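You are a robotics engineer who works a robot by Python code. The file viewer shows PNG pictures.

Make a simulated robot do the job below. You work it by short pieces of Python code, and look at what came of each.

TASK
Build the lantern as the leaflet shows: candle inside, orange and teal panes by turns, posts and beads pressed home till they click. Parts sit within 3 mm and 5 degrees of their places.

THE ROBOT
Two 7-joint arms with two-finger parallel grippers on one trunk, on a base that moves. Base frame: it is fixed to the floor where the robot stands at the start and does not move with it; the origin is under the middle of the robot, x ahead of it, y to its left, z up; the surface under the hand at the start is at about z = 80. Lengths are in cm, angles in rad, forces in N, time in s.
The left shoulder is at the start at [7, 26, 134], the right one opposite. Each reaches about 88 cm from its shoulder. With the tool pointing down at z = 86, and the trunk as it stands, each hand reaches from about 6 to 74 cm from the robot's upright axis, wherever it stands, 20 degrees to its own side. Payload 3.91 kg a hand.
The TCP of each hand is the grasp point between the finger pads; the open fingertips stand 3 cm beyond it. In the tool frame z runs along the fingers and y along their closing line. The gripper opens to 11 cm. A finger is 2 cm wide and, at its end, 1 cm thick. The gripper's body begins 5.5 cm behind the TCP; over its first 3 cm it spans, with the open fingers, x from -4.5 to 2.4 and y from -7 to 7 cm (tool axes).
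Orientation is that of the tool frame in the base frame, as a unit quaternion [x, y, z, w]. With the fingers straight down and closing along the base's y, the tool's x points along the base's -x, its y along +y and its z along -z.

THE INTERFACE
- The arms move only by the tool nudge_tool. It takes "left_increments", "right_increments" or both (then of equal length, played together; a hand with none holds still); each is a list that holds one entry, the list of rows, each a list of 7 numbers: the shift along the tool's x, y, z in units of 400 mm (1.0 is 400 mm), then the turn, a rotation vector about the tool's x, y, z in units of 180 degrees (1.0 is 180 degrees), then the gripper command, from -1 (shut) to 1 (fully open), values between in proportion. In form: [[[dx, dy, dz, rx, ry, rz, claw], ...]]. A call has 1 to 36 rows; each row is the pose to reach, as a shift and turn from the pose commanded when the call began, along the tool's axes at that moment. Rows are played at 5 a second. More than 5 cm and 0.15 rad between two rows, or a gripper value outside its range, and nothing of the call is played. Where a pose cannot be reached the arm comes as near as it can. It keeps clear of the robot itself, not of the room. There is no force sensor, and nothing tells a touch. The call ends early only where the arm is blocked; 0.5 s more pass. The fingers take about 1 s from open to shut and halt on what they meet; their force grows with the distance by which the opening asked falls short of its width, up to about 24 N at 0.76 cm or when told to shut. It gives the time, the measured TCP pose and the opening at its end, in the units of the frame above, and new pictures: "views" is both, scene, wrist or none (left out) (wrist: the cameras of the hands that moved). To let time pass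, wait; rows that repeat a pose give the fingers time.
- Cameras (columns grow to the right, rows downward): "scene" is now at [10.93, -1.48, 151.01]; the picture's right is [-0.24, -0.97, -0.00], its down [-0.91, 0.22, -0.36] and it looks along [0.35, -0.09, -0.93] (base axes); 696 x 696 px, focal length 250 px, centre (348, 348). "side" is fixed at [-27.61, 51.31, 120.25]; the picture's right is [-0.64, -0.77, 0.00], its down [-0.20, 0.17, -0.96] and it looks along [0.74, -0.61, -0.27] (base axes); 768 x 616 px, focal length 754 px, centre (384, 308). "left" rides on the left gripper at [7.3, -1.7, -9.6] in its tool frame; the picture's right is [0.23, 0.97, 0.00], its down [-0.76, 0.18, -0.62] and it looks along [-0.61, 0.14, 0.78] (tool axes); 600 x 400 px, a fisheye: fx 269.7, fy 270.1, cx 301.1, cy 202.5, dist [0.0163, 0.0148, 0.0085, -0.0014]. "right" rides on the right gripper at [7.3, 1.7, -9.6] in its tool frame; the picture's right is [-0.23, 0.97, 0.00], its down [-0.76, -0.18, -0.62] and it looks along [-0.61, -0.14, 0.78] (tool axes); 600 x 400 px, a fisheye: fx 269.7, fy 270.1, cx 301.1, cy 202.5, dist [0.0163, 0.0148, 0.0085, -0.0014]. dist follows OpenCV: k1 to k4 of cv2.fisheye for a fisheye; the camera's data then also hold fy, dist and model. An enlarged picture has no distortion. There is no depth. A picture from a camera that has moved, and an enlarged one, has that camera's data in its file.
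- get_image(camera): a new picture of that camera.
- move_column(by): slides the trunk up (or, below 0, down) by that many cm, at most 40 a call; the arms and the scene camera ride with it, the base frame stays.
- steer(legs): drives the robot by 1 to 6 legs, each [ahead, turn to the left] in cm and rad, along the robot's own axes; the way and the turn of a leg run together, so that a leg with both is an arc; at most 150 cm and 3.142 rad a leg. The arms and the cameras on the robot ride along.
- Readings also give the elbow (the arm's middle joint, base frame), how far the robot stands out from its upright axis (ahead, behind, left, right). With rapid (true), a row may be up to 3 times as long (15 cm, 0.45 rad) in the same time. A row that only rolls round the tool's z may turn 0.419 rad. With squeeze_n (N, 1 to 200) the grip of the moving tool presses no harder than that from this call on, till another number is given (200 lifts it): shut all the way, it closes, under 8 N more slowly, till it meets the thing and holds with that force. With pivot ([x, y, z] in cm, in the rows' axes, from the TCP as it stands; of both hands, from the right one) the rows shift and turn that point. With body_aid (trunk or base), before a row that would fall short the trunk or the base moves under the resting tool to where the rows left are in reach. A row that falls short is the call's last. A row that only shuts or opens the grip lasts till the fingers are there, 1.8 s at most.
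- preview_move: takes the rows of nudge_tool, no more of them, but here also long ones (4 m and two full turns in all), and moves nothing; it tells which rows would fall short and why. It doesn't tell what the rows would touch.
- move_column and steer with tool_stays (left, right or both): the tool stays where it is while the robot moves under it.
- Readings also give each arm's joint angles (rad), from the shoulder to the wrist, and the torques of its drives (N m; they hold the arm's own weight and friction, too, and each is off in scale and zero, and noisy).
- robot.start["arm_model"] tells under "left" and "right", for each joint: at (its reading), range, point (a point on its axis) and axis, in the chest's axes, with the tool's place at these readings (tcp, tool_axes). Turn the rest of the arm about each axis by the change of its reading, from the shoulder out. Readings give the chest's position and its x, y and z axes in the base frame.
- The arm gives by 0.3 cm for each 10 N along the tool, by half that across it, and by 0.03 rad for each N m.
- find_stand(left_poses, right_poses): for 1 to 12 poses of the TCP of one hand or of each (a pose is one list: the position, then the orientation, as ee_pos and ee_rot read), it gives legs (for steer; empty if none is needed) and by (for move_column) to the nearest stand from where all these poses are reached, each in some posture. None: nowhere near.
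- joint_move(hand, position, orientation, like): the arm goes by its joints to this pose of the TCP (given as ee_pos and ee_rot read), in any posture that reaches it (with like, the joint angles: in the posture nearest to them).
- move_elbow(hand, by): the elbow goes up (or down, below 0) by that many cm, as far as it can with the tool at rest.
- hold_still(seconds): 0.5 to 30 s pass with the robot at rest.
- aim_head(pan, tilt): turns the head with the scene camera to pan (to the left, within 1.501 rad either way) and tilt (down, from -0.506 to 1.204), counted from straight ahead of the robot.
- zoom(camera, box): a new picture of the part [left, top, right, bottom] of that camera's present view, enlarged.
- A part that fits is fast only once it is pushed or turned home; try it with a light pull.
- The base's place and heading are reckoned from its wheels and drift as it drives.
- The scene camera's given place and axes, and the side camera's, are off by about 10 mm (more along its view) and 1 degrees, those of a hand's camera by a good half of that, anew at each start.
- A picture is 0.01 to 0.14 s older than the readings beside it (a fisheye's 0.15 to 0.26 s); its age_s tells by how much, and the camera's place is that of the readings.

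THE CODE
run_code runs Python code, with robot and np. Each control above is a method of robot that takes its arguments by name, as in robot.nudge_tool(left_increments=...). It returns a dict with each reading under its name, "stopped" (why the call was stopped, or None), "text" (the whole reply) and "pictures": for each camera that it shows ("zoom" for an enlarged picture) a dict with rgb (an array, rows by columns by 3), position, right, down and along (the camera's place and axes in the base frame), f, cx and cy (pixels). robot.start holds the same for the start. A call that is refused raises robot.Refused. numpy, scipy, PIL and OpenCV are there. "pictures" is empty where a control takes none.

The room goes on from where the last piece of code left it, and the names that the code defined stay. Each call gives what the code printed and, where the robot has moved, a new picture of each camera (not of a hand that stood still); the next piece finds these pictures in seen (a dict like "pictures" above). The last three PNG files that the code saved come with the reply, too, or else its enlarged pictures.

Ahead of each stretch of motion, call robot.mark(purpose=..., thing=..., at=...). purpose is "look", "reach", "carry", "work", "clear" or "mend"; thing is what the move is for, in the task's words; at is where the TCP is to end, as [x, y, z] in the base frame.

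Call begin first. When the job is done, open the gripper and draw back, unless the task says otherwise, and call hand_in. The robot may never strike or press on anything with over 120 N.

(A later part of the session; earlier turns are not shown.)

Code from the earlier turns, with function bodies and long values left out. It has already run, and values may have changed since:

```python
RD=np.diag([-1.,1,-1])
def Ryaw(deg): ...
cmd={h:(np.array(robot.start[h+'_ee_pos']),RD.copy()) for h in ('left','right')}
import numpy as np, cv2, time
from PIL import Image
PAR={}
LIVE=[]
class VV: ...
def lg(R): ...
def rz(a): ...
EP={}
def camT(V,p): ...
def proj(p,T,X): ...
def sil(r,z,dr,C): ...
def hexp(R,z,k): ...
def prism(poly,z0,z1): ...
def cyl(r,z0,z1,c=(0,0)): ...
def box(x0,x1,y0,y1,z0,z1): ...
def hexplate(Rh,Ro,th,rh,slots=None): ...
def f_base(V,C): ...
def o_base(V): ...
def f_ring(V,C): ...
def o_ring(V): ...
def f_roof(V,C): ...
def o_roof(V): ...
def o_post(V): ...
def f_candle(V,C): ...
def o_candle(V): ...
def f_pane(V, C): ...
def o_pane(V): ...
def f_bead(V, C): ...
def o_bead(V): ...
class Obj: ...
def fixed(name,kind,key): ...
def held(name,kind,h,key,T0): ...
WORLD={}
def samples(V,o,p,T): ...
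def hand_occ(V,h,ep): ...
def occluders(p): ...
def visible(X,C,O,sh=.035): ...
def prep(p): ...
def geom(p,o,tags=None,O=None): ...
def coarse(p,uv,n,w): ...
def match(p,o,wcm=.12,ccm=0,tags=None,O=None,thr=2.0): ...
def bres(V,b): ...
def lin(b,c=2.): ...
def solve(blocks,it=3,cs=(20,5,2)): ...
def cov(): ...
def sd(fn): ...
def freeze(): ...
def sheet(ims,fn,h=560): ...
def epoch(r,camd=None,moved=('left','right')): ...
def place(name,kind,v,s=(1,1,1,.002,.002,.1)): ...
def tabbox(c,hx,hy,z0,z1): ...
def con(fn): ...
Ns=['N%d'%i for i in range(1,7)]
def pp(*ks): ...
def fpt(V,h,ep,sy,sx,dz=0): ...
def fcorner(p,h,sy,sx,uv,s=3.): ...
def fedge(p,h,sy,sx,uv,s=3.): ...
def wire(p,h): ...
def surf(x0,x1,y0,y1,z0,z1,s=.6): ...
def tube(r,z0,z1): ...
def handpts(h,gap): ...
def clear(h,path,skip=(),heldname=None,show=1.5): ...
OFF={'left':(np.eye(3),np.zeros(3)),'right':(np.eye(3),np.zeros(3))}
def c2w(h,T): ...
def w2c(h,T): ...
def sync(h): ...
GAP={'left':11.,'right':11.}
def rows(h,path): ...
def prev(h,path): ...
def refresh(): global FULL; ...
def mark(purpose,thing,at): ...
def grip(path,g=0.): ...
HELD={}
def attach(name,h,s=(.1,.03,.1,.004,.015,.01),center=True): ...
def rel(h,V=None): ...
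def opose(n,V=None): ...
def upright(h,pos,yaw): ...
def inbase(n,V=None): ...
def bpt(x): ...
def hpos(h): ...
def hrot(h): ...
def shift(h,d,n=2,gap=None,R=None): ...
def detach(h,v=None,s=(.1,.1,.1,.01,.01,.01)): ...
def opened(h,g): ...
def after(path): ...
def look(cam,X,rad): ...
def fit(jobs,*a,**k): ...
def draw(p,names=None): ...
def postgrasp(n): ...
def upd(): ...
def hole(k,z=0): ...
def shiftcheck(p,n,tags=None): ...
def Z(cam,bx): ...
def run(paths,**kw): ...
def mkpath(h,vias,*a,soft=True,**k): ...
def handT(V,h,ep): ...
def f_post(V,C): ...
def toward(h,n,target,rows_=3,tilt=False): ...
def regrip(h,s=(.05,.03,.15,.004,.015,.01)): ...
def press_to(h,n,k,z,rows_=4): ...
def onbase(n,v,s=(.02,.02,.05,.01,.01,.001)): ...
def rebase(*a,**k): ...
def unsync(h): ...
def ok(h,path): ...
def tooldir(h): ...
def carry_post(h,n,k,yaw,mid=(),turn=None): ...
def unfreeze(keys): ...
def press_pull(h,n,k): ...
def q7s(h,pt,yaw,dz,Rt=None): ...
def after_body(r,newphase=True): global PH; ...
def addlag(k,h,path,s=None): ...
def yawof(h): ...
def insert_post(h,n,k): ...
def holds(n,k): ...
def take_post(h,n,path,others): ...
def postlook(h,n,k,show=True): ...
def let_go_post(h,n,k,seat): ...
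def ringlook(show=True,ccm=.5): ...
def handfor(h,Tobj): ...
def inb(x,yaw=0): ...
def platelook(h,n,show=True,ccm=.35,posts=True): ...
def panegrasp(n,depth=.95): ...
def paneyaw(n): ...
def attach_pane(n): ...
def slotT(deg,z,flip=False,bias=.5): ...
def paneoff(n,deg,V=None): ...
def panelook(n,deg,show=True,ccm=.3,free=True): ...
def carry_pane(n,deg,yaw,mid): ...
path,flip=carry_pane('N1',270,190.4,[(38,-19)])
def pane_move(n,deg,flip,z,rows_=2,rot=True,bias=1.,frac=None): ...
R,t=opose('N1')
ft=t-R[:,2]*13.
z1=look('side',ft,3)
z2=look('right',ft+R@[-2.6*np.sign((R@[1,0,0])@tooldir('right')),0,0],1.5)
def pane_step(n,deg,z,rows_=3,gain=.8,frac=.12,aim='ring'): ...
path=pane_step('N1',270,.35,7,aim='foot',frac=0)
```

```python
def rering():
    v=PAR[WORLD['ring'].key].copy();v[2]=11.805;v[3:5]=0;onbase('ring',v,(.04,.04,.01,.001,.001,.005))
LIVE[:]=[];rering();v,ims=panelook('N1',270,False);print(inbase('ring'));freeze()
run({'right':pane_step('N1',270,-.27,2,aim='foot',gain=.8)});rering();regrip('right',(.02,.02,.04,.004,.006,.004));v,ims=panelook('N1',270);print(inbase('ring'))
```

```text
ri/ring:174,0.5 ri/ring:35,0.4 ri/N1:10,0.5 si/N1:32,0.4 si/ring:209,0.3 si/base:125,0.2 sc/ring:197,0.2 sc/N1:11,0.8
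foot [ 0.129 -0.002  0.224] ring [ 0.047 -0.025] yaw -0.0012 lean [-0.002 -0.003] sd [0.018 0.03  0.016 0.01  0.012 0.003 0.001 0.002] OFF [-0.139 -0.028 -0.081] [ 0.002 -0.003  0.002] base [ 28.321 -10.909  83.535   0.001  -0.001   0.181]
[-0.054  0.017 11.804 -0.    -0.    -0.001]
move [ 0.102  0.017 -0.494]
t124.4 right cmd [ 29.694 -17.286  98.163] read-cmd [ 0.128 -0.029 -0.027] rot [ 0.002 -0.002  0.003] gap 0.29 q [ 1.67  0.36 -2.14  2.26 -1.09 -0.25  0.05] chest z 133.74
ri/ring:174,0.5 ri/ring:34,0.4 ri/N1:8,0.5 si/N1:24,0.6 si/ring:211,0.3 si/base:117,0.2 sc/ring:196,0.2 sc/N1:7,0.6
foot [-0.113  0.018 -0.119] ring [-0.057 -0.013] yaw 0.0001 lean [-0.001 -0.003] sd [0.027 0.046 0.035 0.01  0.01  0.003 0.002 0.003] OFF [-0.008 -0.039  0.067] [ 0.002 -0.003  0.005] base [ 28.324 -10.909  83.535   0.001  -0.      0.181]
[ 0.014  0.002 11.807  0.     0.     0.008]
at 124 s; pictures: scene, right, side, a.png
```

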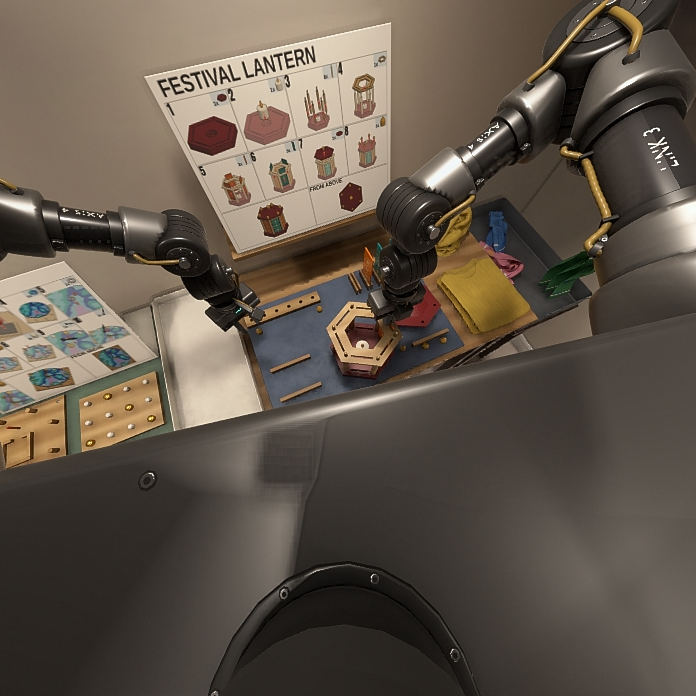

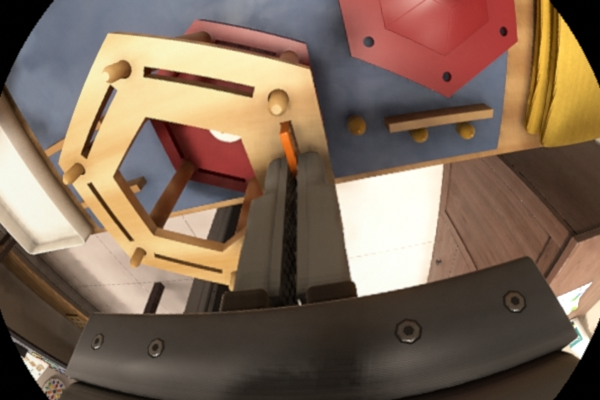

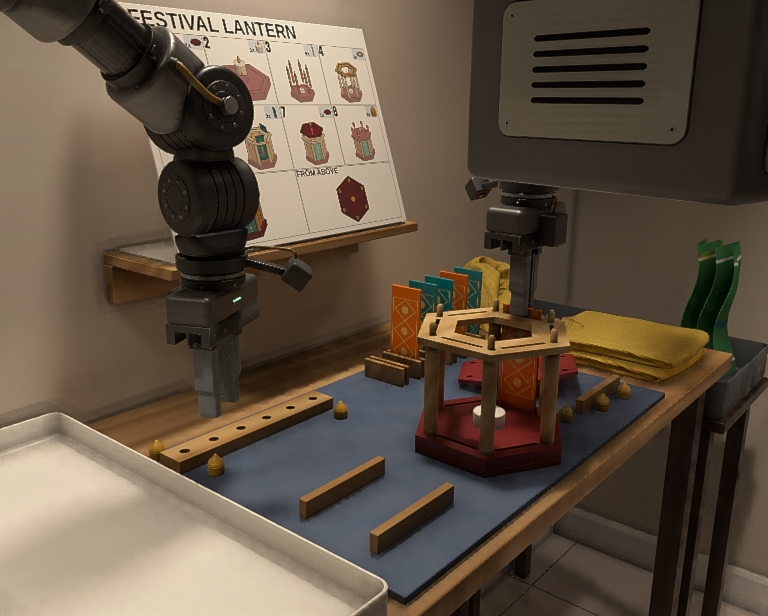

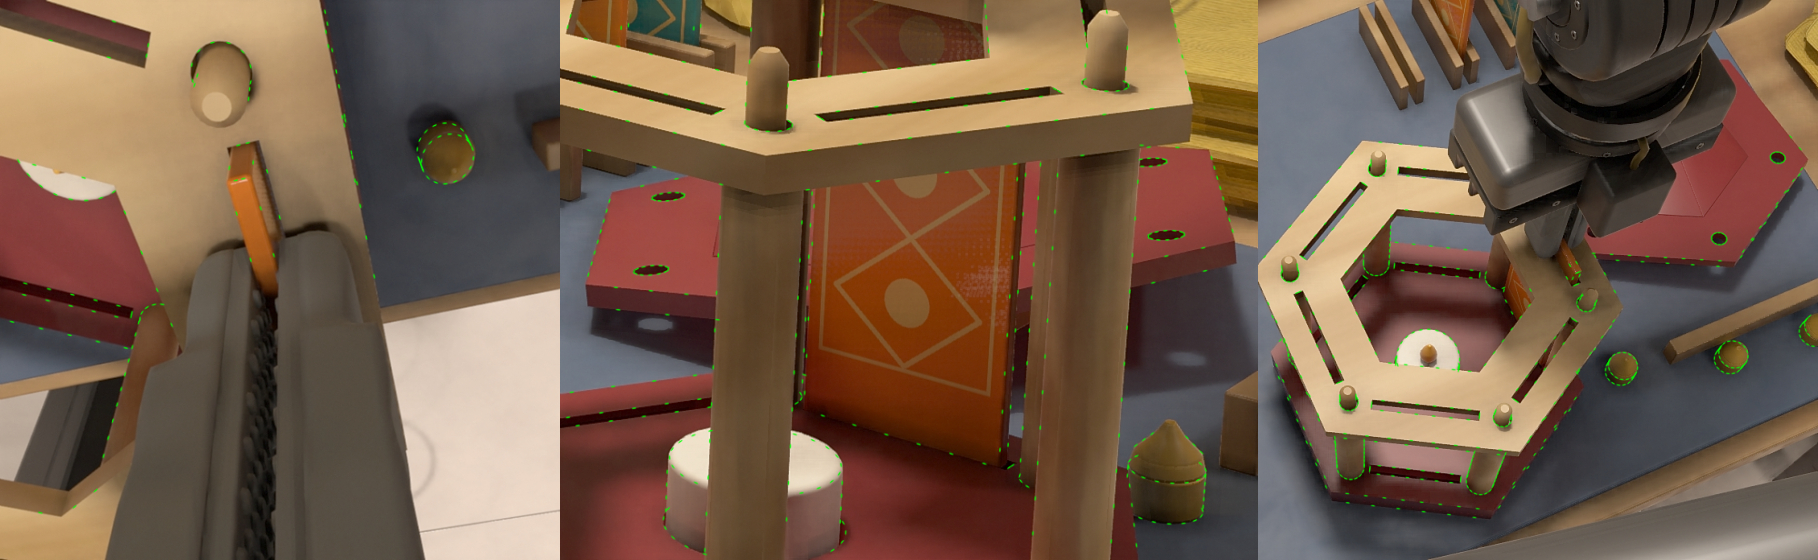

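```python
R,t=opose('N1');ft=t-R[:,2]*13.15;z1=look('side',ft,3);uv=proj(z1,camT(VV(),z1),ft)[0].astype(int)
im=cv2.resize(z1['rgb'][uv[1]-90:uv[1]+70,uv[0]-150:uv[0]+150],None,fx=4,fy=4,interpolation=cv2.INTER_CUBIC)
Image.fromarray((255*(im/255.)**.6).astype(np.uint8)).save('a.png');print(EP[max(EP)]['r']['right_joint torques'],EP[max(EP)-1]['r']['right_joint torques'],rel('right')[1]);pp('dpane')
```

```text
[13.67, 0.74, 6.27, 1.43, 0.04, 0.19, -0.12] [14.0, -0.17, 5.78, 1.82, 0.0, 0.02, 0.03] [-0.059  0.016  1.674]
dpane [ 2.579  0.189 13.143] +- [0.002 0.001 0.018]
at 124 s; pictures: a.png
```

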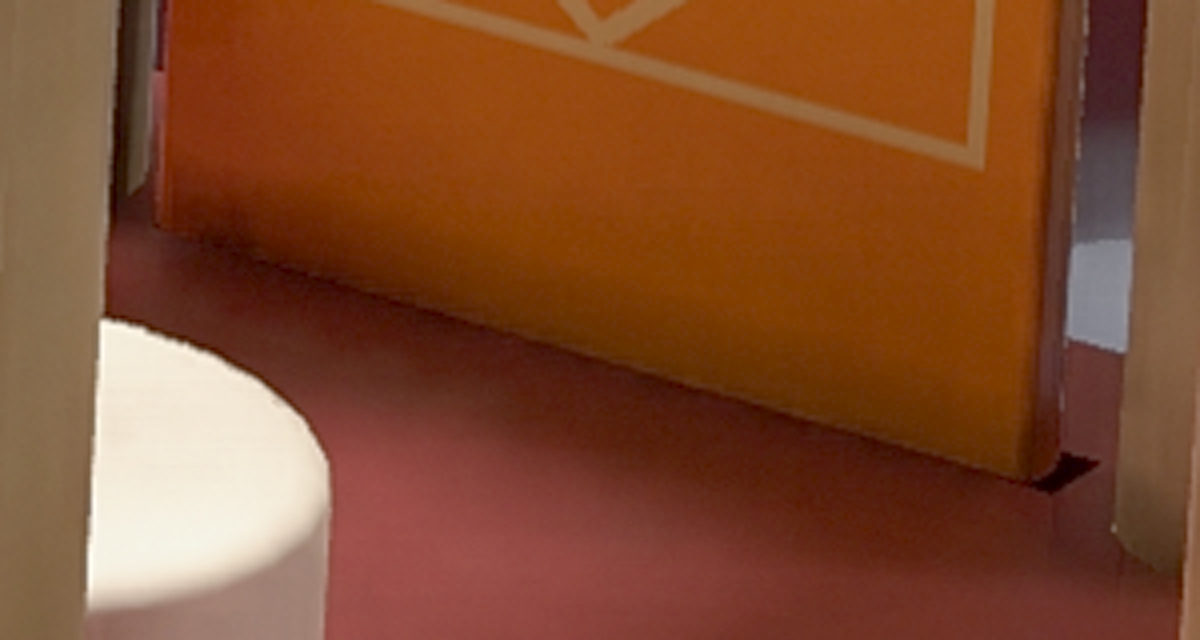

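```python
freeze()
def footzoom(n,fn='b.png'):
    R,t=opose(n);ft=t-R[:,2]*13.15;ft[2]=max(ft[2],83.5);z1=look('side',ft,3);uv=proj(z1,camT(VV(),z1),ft)[0].astype(int)
    im=cv2.resize(z1['rgb'][uv[1]-90:uv[1]+70,uv[0]-150:uv[0]+150],None,fx=2.5,fy=2.5,interpolation=cv2.INTER_CUBIC);im=(255*(im/255.)**.6).astype(np.uint8)
    if fn: Image.fromarray(im).save(fn)
    return im
run({'right':pane_step('N1',270,-.28,2,aim='foot',gain=.65,frac=0)});rering();regrip('right',(.02,.02,.04,.004,.006,.004));v,ims=panelook('N1',270,False);footzoom('N1');print(EP[max(EP)]['r']['right_joint torques'])
```

```text
move [-0.074 -0.002 -0.161]
t125.1 right cmd [ 29.62  -17.288  98.002] read-cmd [0.026 0.018 0.035] rot [ 0.001 -0.003  0.004] gap 0.29 q [ 1.67  0.36 -2.14  2.27 -1.09 -0.26  0.06] chest z 133.74
ri/ring:173,0.5 ri/ring:33,0.3 ri/N1:8,0.7 si/N1:24,0.8 si/ring:211,0.3 si/base:119,0.2 sc/ring:197,0.2 sc/N1:7,0.7
foot [ 0.03  -0.012 -0.374] ring [ 0.058 -0.05 ] yaw -0.0019 lean [-0.003 -0.004] sd [0.027 0.046 0.027 0.008 0.008 0.002 0.002 0.003] OFF [-0.046 -0.005 -0.003] [ 0.001 -0.004  0.001] base [ 28.322 -10.908  83.536   0.001  -0.      0.181]
[13.12, -0.37, 5.62, 1.22, 0.0, 0.11, 0.01]
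at 125 s; pictures: scene, side, b.png
```

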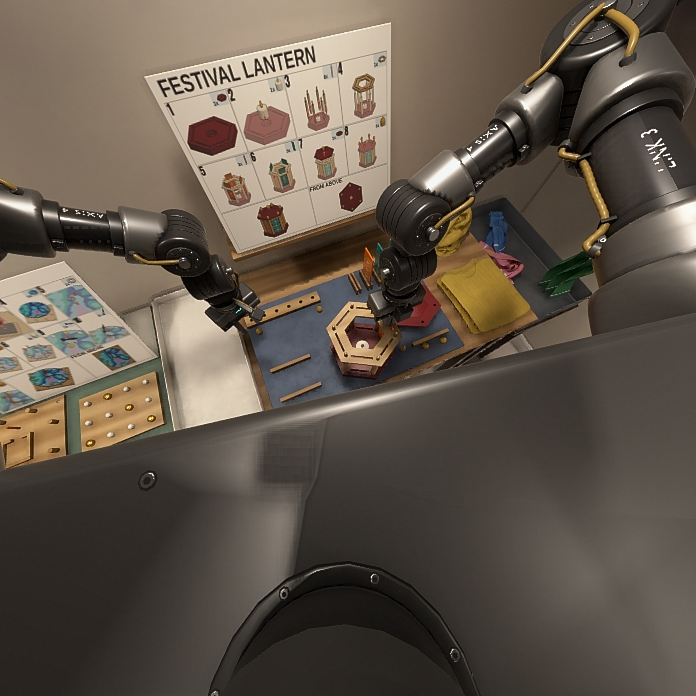

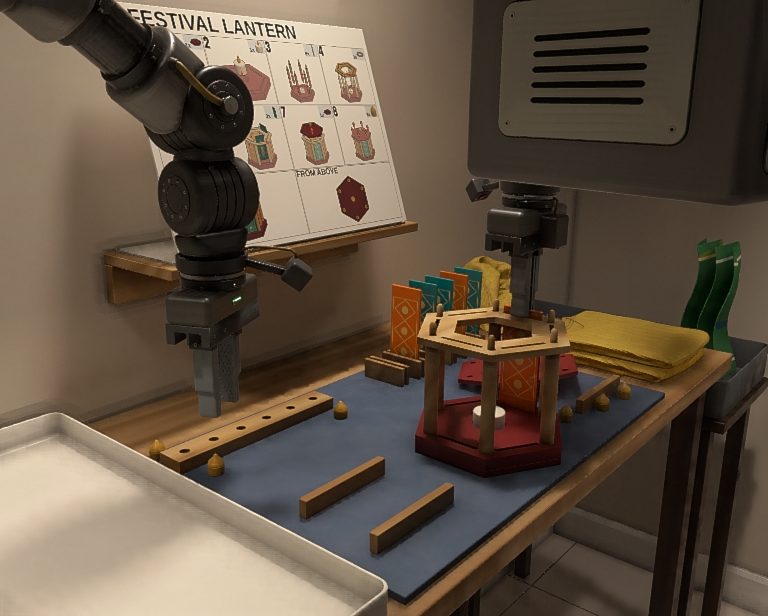

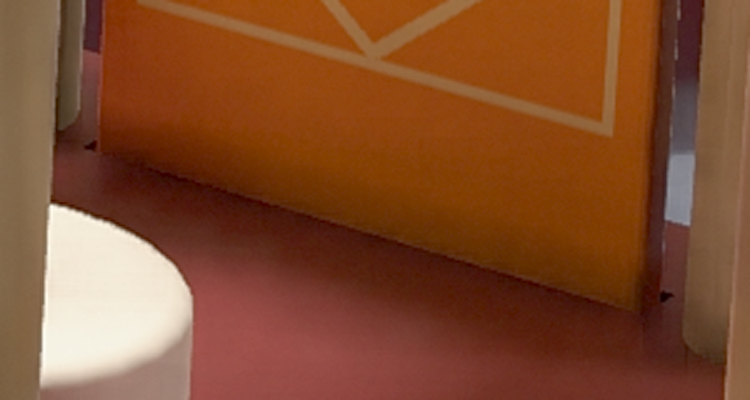

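```python
LIVE[:]=[]
def let_go_pane(n,deg,flip):
    mark('clear','pane',hpos('right'));run({'right':opened('right',2.2)});HELD.pop('right');refresh();rering()
    a_=np.radians(deg);onbase(n,np.r_[6.585*np.cos(a_),6.585*np.sin(a_),11.75,0,0,a_-np.pi/2],(.05,.05,.1,.004,.004,.01))
    t=opose(n)[1];b=look('right',t,4);c=look('side',t-[0,0,4],9);a=look('right',opose('ring')[1],11);c2=look('side',opose('ring')[1],10)
    fit([(a,'ring'),(c2,'ring'),(b,'ring')],verbose=False);LIVE[:]=[];sheet([draw(b),draw(c)],'a.png',500);unsync('right')
let_go_pane('N1',270,flip)
```

```text
t125.9 right cmd [ 29.62  -17.288  98.002] read-cmd [0.04  0.03  0.006] rot [ 0.001 -0.002  0.004] gap 2.2 q [ 1.67  0.36 -2.14  2.27 -1.09 -0.26  0.06] chest z 133.74
at 126 s; pictures: scene, right, side, a.png
```

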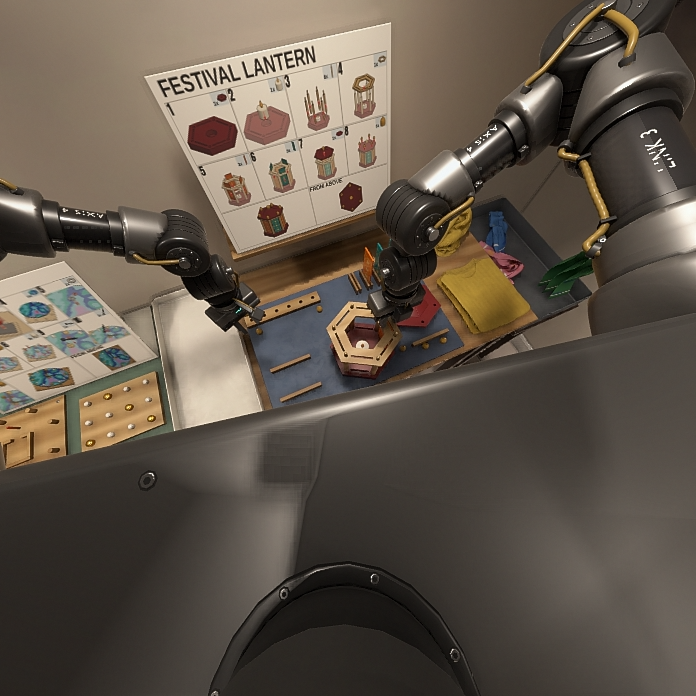

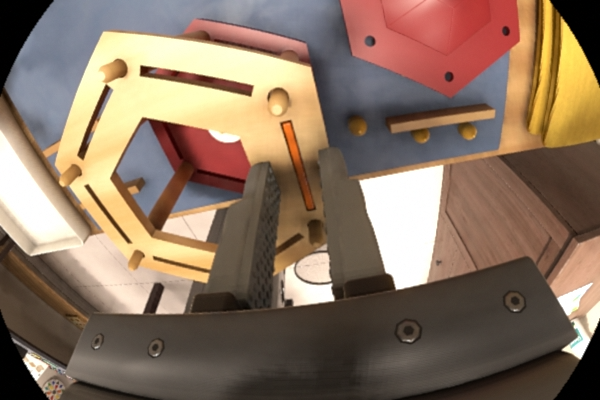

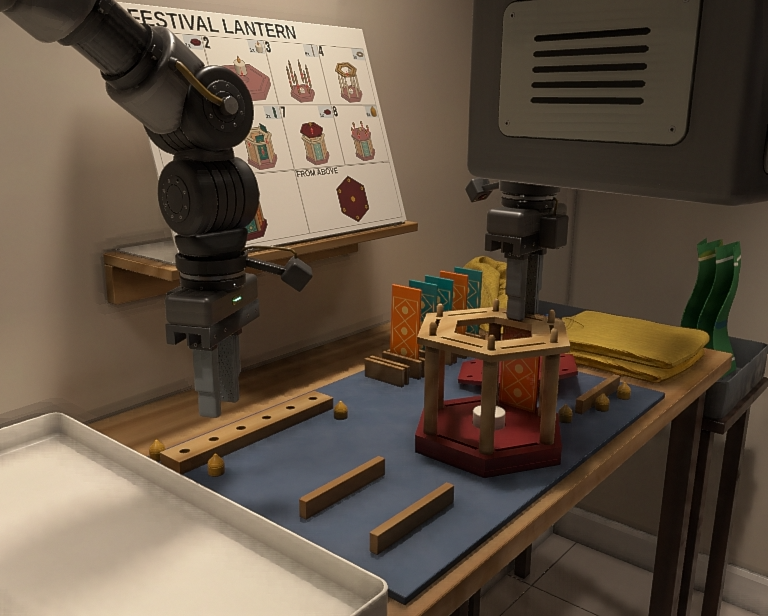

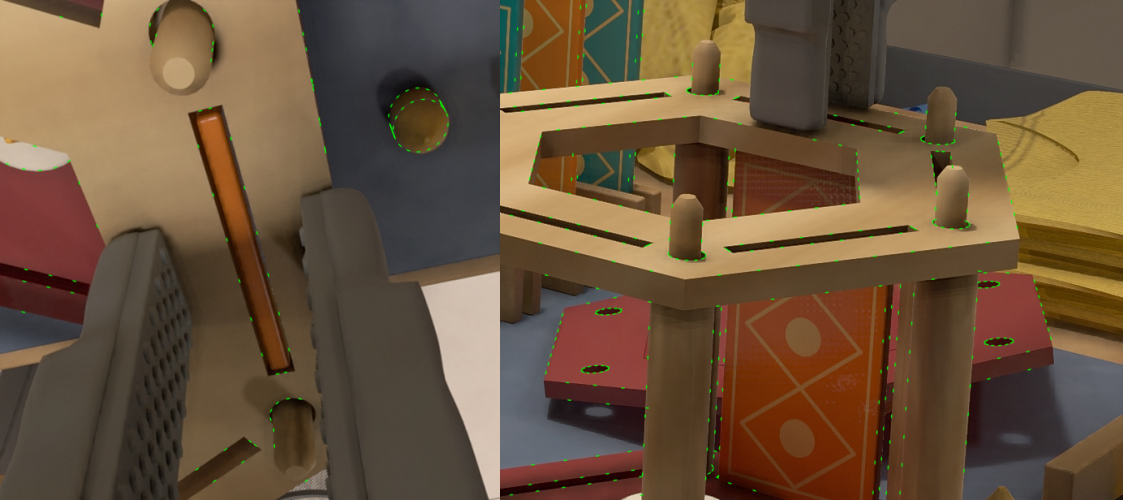

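```python
def fetch_pane(n,thing):
    g=panegrasp(n);p0=hpos('right')
    path=mkpath('right',[p0+[0,0,3.8],[g[0]-7,g[1]-1,p0[2]+3.8],g+[0,0,4],g],Ryaw(paneyaw(n)),None,blend=2.5,v=3.,w=.145,rs=(.07,.84),turn=-1)
    c=clear('right',path[1:]);print(len(path),c);assert min(c.values())>.1;ok('right',path)
    mark('reach',thing,g)
    if len(path)<36: run({'right':grip(path)})
    else: run({'right':path});run({'right':opened('right',0.)})
    attach_pane(n);others=[m for m in Ns if getattr(WORLD[m],'key','')==m+'_0']
    a=look('right',opose(n)[1]+[0,-1,-4],7);fit([(a,n)]+[(a,m) for m in others]);print('in hand',rel('right')[1],lg(RD@rel('right')[0]),'gap',EP[max(EP)]['right']['gap']);LIVE[:]=[];attach_pane(n);return a
a=fetch_pane('N2','orange pane')
path,flip=carry_pane('N2',30,130.4,[(41,-11)]);ok('right',path)
mark('carry','orange pane',path[-1][0]-[0,0,12.5]);run({'right':path});v,ims=panelook('N2',30,ccm=.4)
```

```text
33 {'N2': 0.57, 'ring': 0.84, 'N1': 0.9}
t133.1 right cmd [ 51.939 -18.13   95.97 ] read-cmd [ 0.067  0.081 -0.03 ] rot [ 0.001 -0.002  0.003] gap 0.29 q [ 1.52  0.29 -1.95  1.28 -1.18  0.07  2.4 ] chest z 134.26
ri/N2:25,1.2 ri/N3:48,0.8 ri/N4:33,0.7 ri/N5:4,0.5
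in hand [0.179 0.005 1.591] [-0.007  0.004  0.   ] gap 0.29
24 [ 33.218  -6.519 110.624] {'*ring': 0.54, '*P3': 0.81, '*P1': 0.83} {}
t138.1 right cmd [ 33.259  -6.523 110.611] read-cmd [-0.1    0.007  0.126] rot [ 0.001 -0.001 -0.001] gap 0.29 q [ 1.95  0.13 -1.92  2.12 -1.12  0.17  1.25] chest z 133.88
ri/ring:218,0.3 ri/ring:53,0.6 ri/N2:46,1.1 ri/N2:23,0.6 si/N2:38,0.4 si/ring:217,0.2 si/base:117,0.2 sc/ring:227,0.3 sc/N2:48,1.0
foot [-0.248 -0.047 12.645] ring [-0.191 -0.057] yaw 0.0034 lean [ 0.004 -0.002] sd [0.023 0.007 0.022 0.01  0.006 0.001 0.001 0.001] OFF [-0.138  0.026  0.243] [ 0.002 -0.003 -0.   ] base [ 28.323 -10.908  83.535   0.001  -0.      0.181]
at 138 s; pictures: scene, right, side, a.png
```

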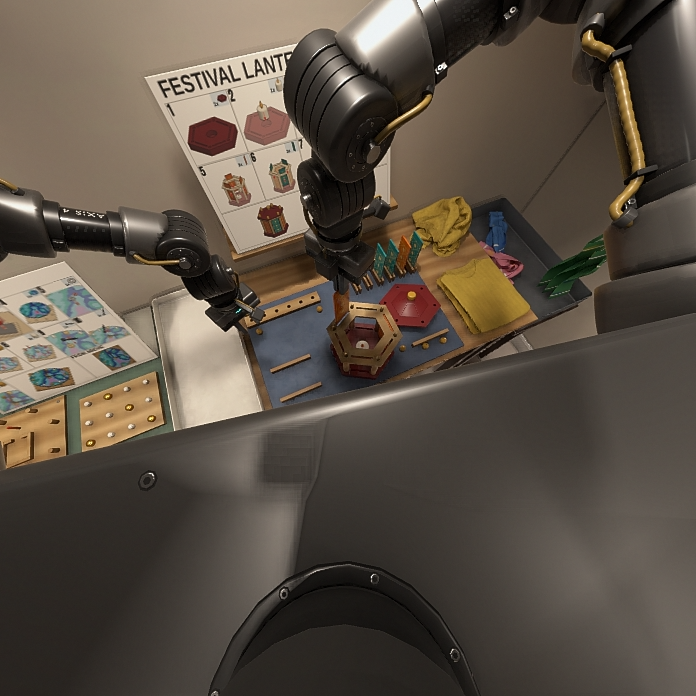

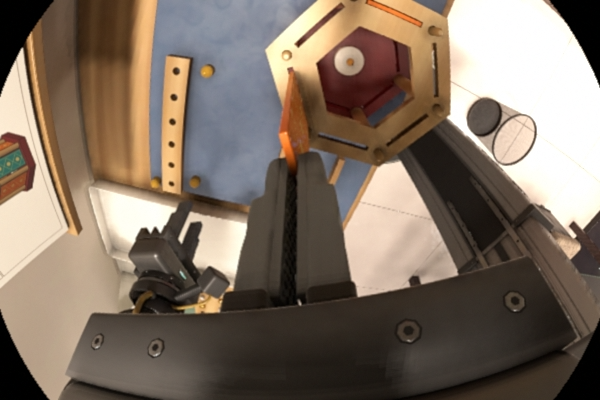

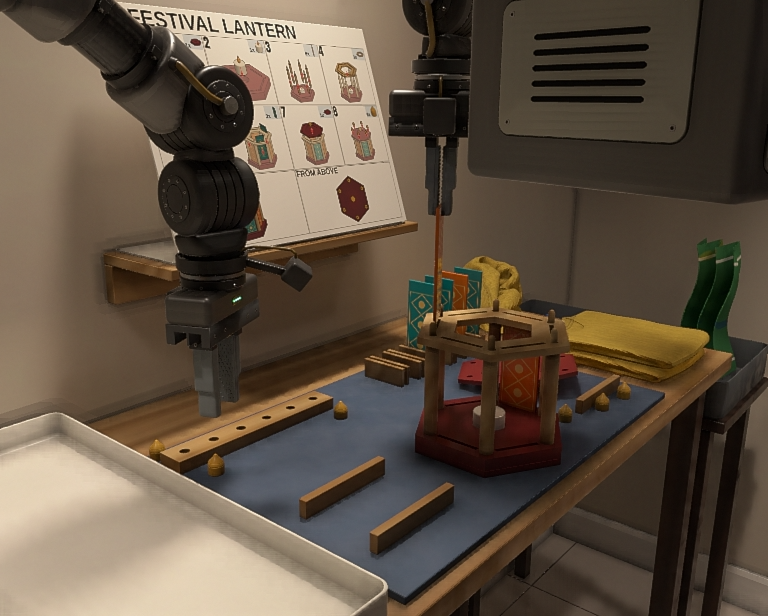

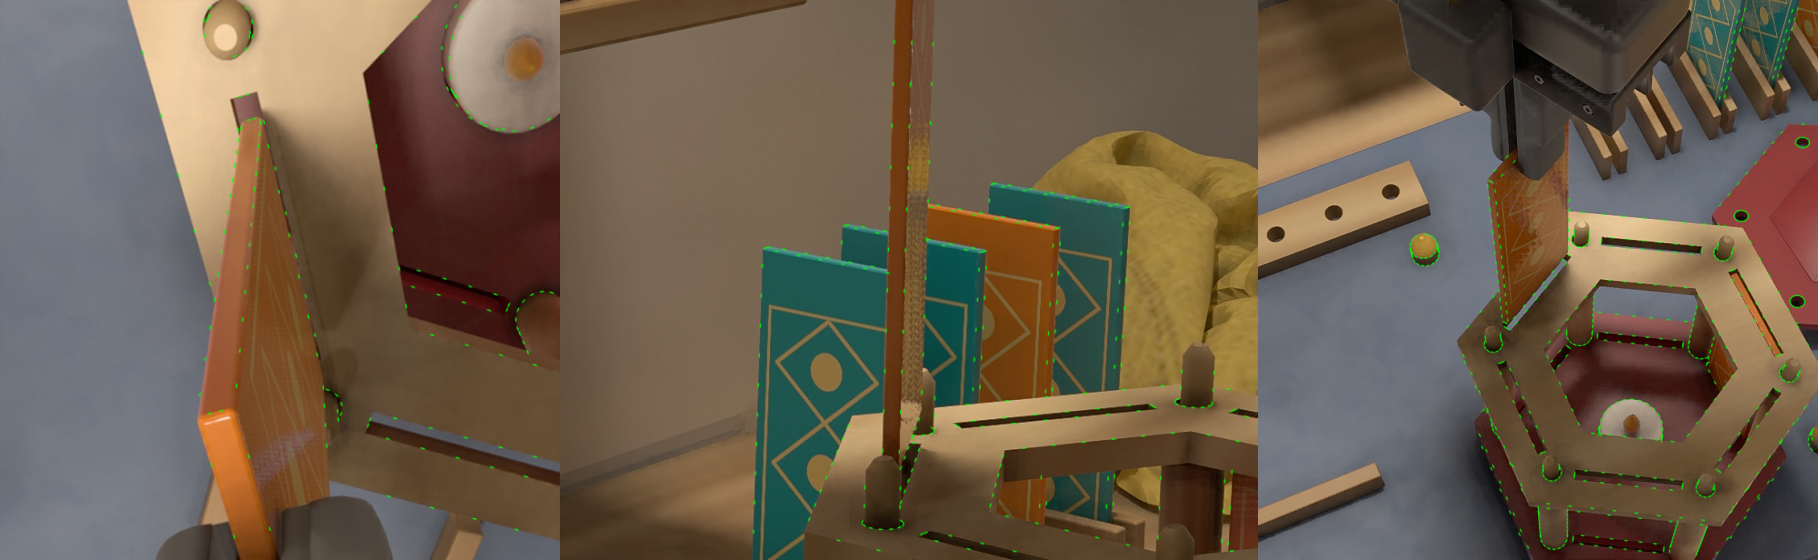

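```python
LIVE[:]=[]
run({'right':pane_step('N2',30,12.1,2,gain=.75,frac=0)});v,ims=panelook('N2',30);print(rel('right')[1],lg(RD@rel('right')[0]))
```

```text
move [ 0.126 -0.081 -0.545]
t139.0 right cmd [ 33.385  -6.604 110.066] read-cmd [ 0.056  0.062 -0.02 ] rot [ 0.001 -0.002 -0.001] gap 0.29 q [ 1.93  0.14 -1.94  2.12 -1.12  0.15  1.24] chest z 133.88
ri/ring:220,0.3 ri/ring:53,0.6 ri/N2:45,1.0 ri/N2:23,0.8 si/N2:34,0.4 si/ring:216,0.2 si/base:118,0.2 sc/ring:228,0.3 sc/N2:48,1.1
foot [-0.074  0.095 12.047] ring [-0.024  0.084] yaw 0.0012 lean [ 0.002 -0.003] sd [0.024 0.007 0.024 0.013 0.007 0.001 0.001 0.001] OFF [-0.055  0.101 -0.005] [ 0.002 -0.003 -0.001] base [ 28.324 -10.908  83.535   0.001  -0.      0.181]
[0.074 0.05  1.351] [-0.     0.001 -0.002]
at 139 s; pictures: scene, right, side, a.png
```

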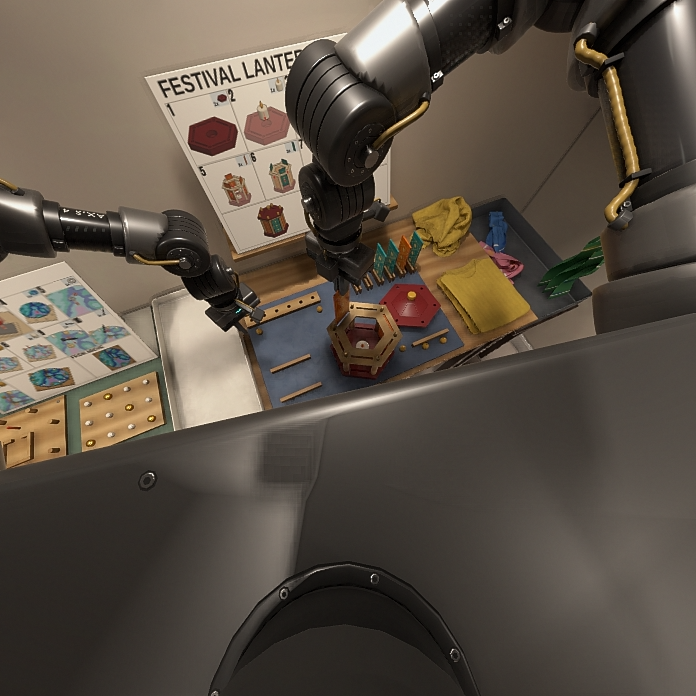

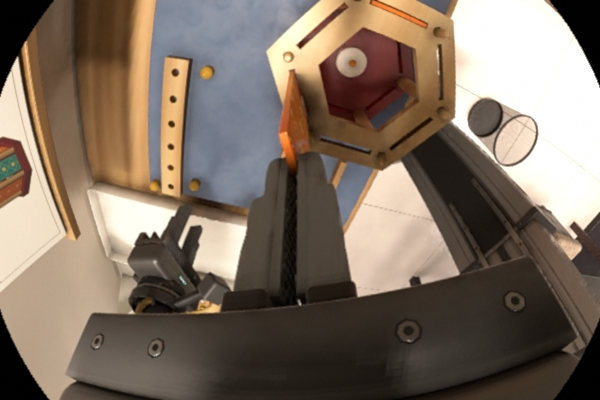

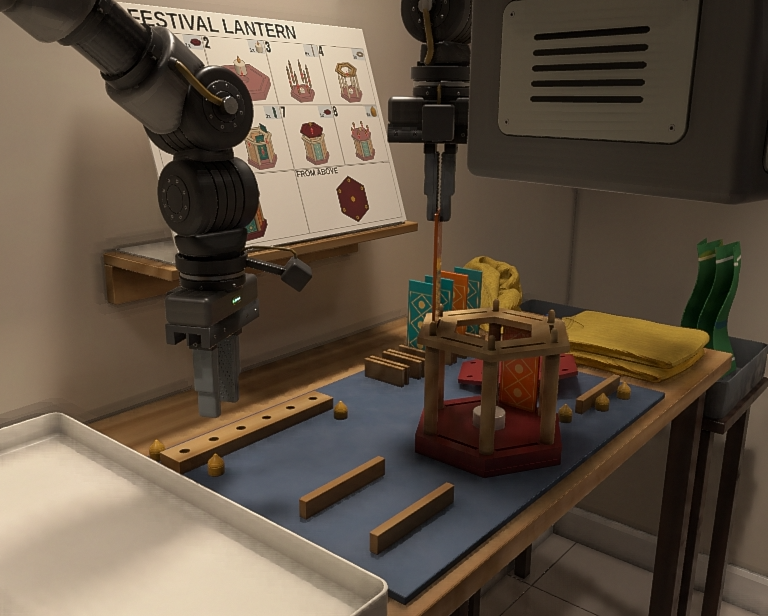

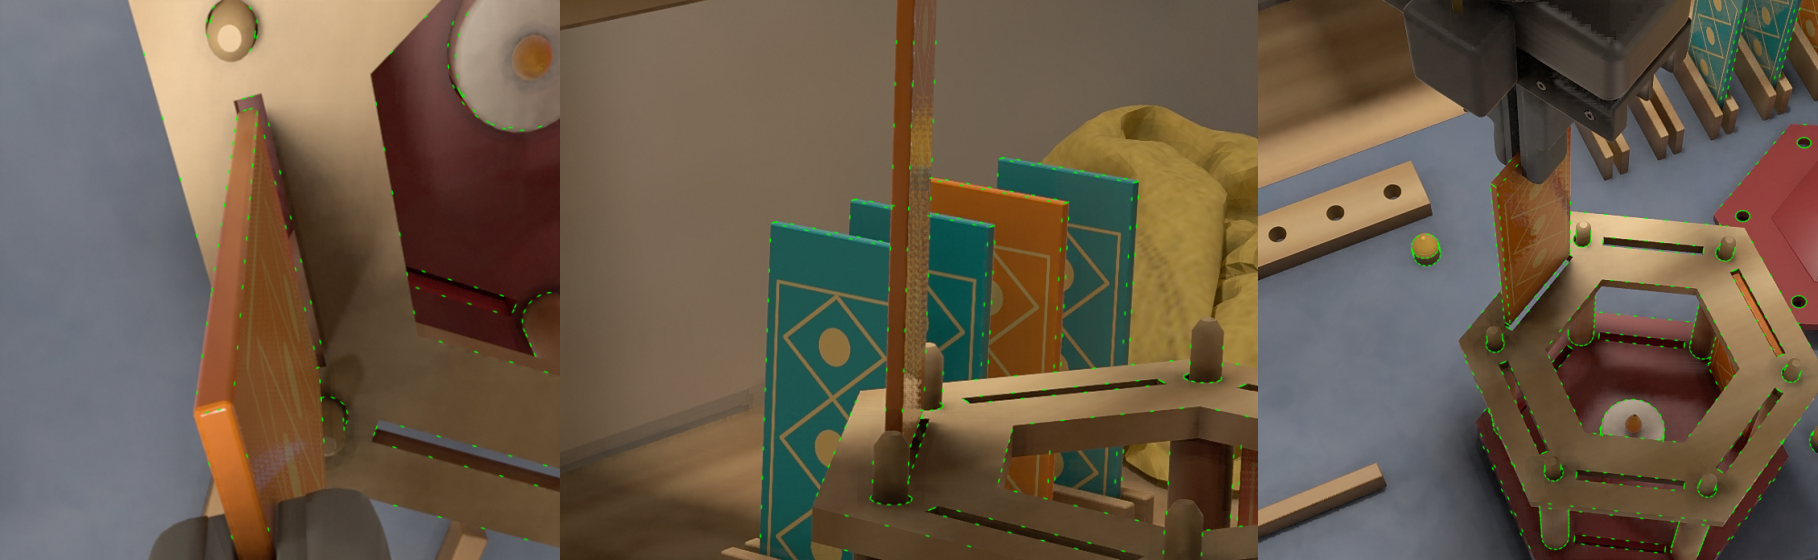

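```python
def panelook(n,deg,show=True,ccm=.3):
    refresh();R,t=opose(n);H=PAR['dpane'][2];foot=t-R[:,2]*H;rc=opose('ring')[1];zc=max(foot[2],rc[2])
    a=look('right',rc,11);b=look('right',[t[0],t[1],zc+.25*(t[2]-zc)],4.5);b2=look('right',t-[0,0,.5],3.5) if t[2]-zc>5 else None
    c=look('side',[t[0],t[1],foot[2]+4],8);c2=look('side',rc,10);c3=look('side',t-[0,0,1],6);d=look('side',bpt([0,0,0]),10.5);s1=look('scene',[t[0],t[1],(foot[2]+rc[2])/2+1],9)
    fit([(a,'ring'),(b,'ring'),(b,n),(b2,n),(c,n),(c3,n),(c2,'ring'),(d,'base'),(s1,'ring'),(s1,n)],ccm=ccm);sync('right');v,e=sd(lambda V:paneoff(n,deg,V))
    print('foot',v[:3],'ring',v[3:5],'yaw',round(v[5],4),'lean',v[6:],'sd',e,'OFF',OFF['right'][1],lg(OFF['right'][0]),'rel',rel('right')[1])
    if show: sheet([draw(b),draw(c),draw(s1)],'a.png',500)
    return v,(b,b2,c,s1,c3)
LIVE[:]=[];v,ims=panelook('N2',30,False);c3=ims[4];sheet([draw(ims[1]),draw(c3),wire(c3,'right')],'a.png',560);pp('dpane')
```

```text
ri/ring:219,0.4 ri/ring:54,0.8 ri/N2:46,1.2 ri/N2:22,0.5 si/N2:37,0.5 si/N2:26,0.5 si/ring:216,0.2 si/base:117,0.2 sc/ring:228,0.3 sc/N2:48,1.3
foot [-0.053  0.103 11.989] ring [-0.008  0.091] yaw 0.002 lean [ 0.002 -0.003] sd [0.023 0.006 0.017 0.012 0.006 0.001 0.001 0.001] OFF [-0.032  0.093 -0.057] [ 0.002 -0.003 -0.001] rel [0.065 0.052 1.369]
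dpane [ 2.577  0.189 13.111] +- [0.002 0.001 0.015]
at 139 s; pictures: a.png
```

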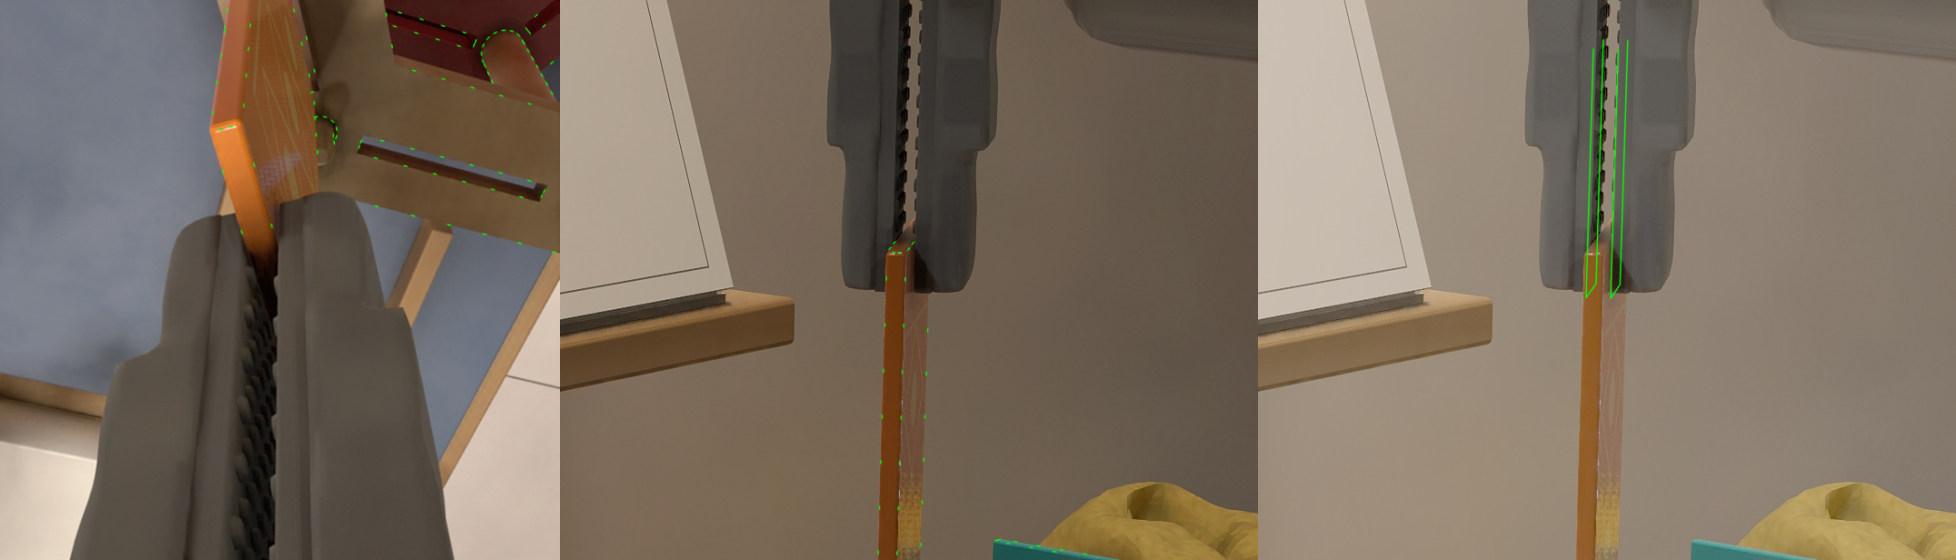

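```python
freeze()
run({'right':pane_step('N2',30,11.4,2,gain=.75)});rering();v,ims=panelook('N2',30)
```

```text
move [-0.048 -0.049 -0.589]
t140.2 right cmd [ 33.337  -6.653 109.476] read-cmd [-0.101  0.05  -0.099] rot [ 0.001 -0.    -0.001] gap 0.29 q [ 1.92  0.13 -1.94  2.12 -1.12  0.13  1.24] chest z 133.88
ri/ring:216,0.4 ri/ring:54,0.5 ri/N2:38,1.4 ri/N2:19,0.9 si/N2:31,0.3 si/N2:24,0.2 si/ring:214,0.2 si/base:117,0.2 sc/ring:229,0.2 sc/N2:36,1.3
foot [-0.054 -0.038 11.205] ring [-0.007 -0.05 ] yaw 0.0025 lean [-0.001 -0.002] sd [0.023 0.007 0.017 0.01  0.006 0.001 0.001 0.001] OFF [-0.096  0.063 -0.199] [ 0.    -0.003 -0.001] rel [0.044 0.042 1.424]
at 140 s; pictures: scene, right, side, a.png
```

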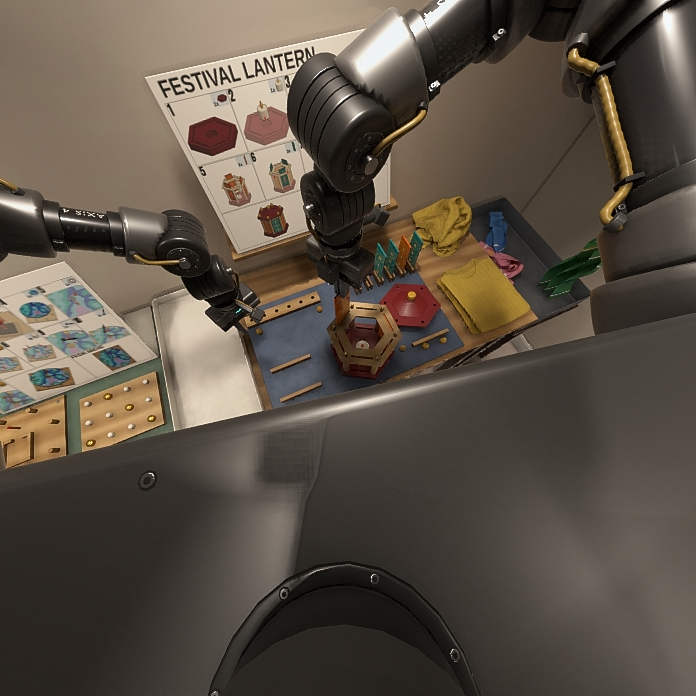

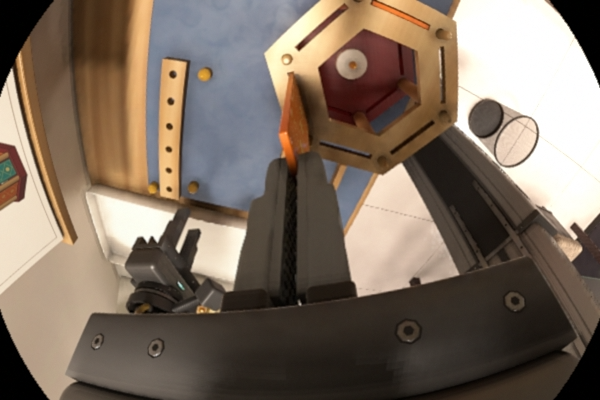

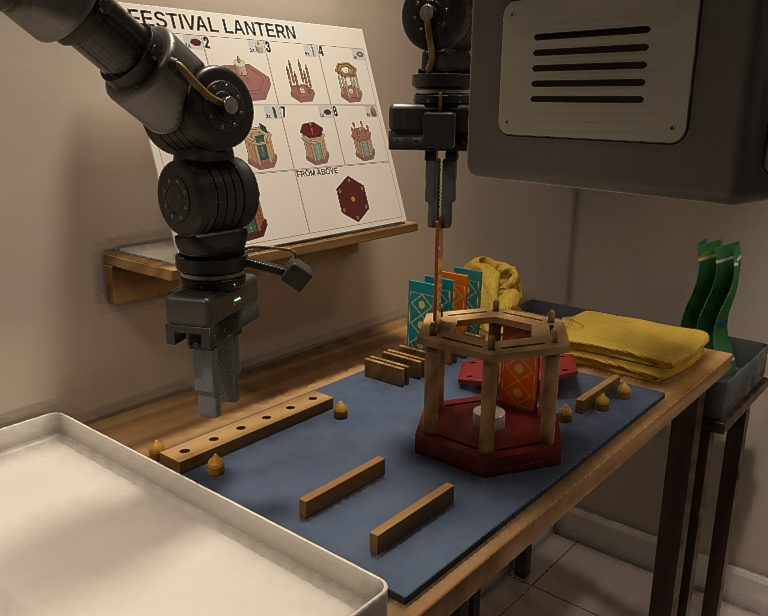

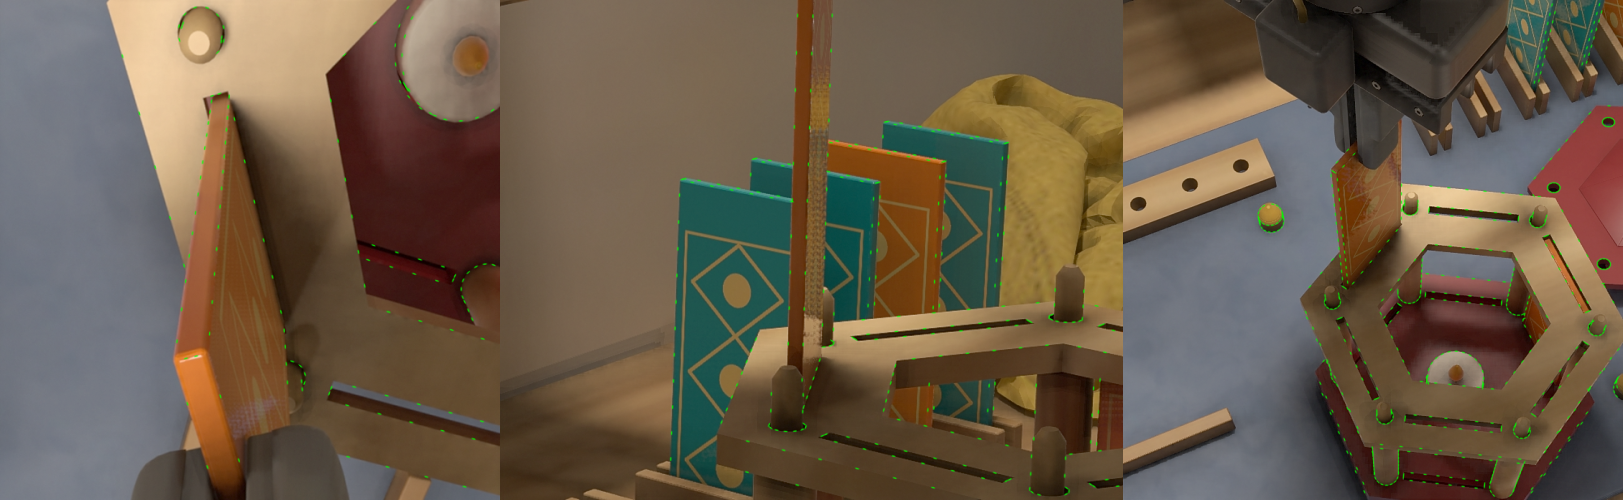

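```python
freeze();unsync('right') if False else None
path=pane_step('N2',30,.4,7,aim='foot',frac=0,gain=.5);run({'right':path});rering();v,ims=panelook('N2',30);footzoom('N2')
```

```text
move [  0.037  -0.003 -10.805]
t142.1 right cmd [33.374 -6.656 98.671] read-cmd [ 0.045  0.055 -0.148] rot [ 0.001 -0.002 -0.001] gap 0.29 q [ 1.69  0.09 -2.08  2.   -1.06 -0.09  1.15] chest z 133.8
ri/ring:204,0.4 ri/ring:41,0.5 ri/N2:10,0.9 si/N2:8,3.2 si/N2:11,1.9 si/ring:205,0.3 si/base:115,0.2 sc/ring:198,0.2 sc/N2:11,1.3
foot [0.044 0.029 0.509] ring [ 0.011 -0.039] yaw 0.0008 lean [-0.    -0.001] sd [0.028 0.01  0.019 0.013 0.006 0.001 0.001 0.001] OFF [ 0.001  0.047 -0.094] [ 0.    -0.002 -0.001] rel [0.043 0.039 1.428]
at 142 s; pictures: scene, right, side, a.png, b.png
```

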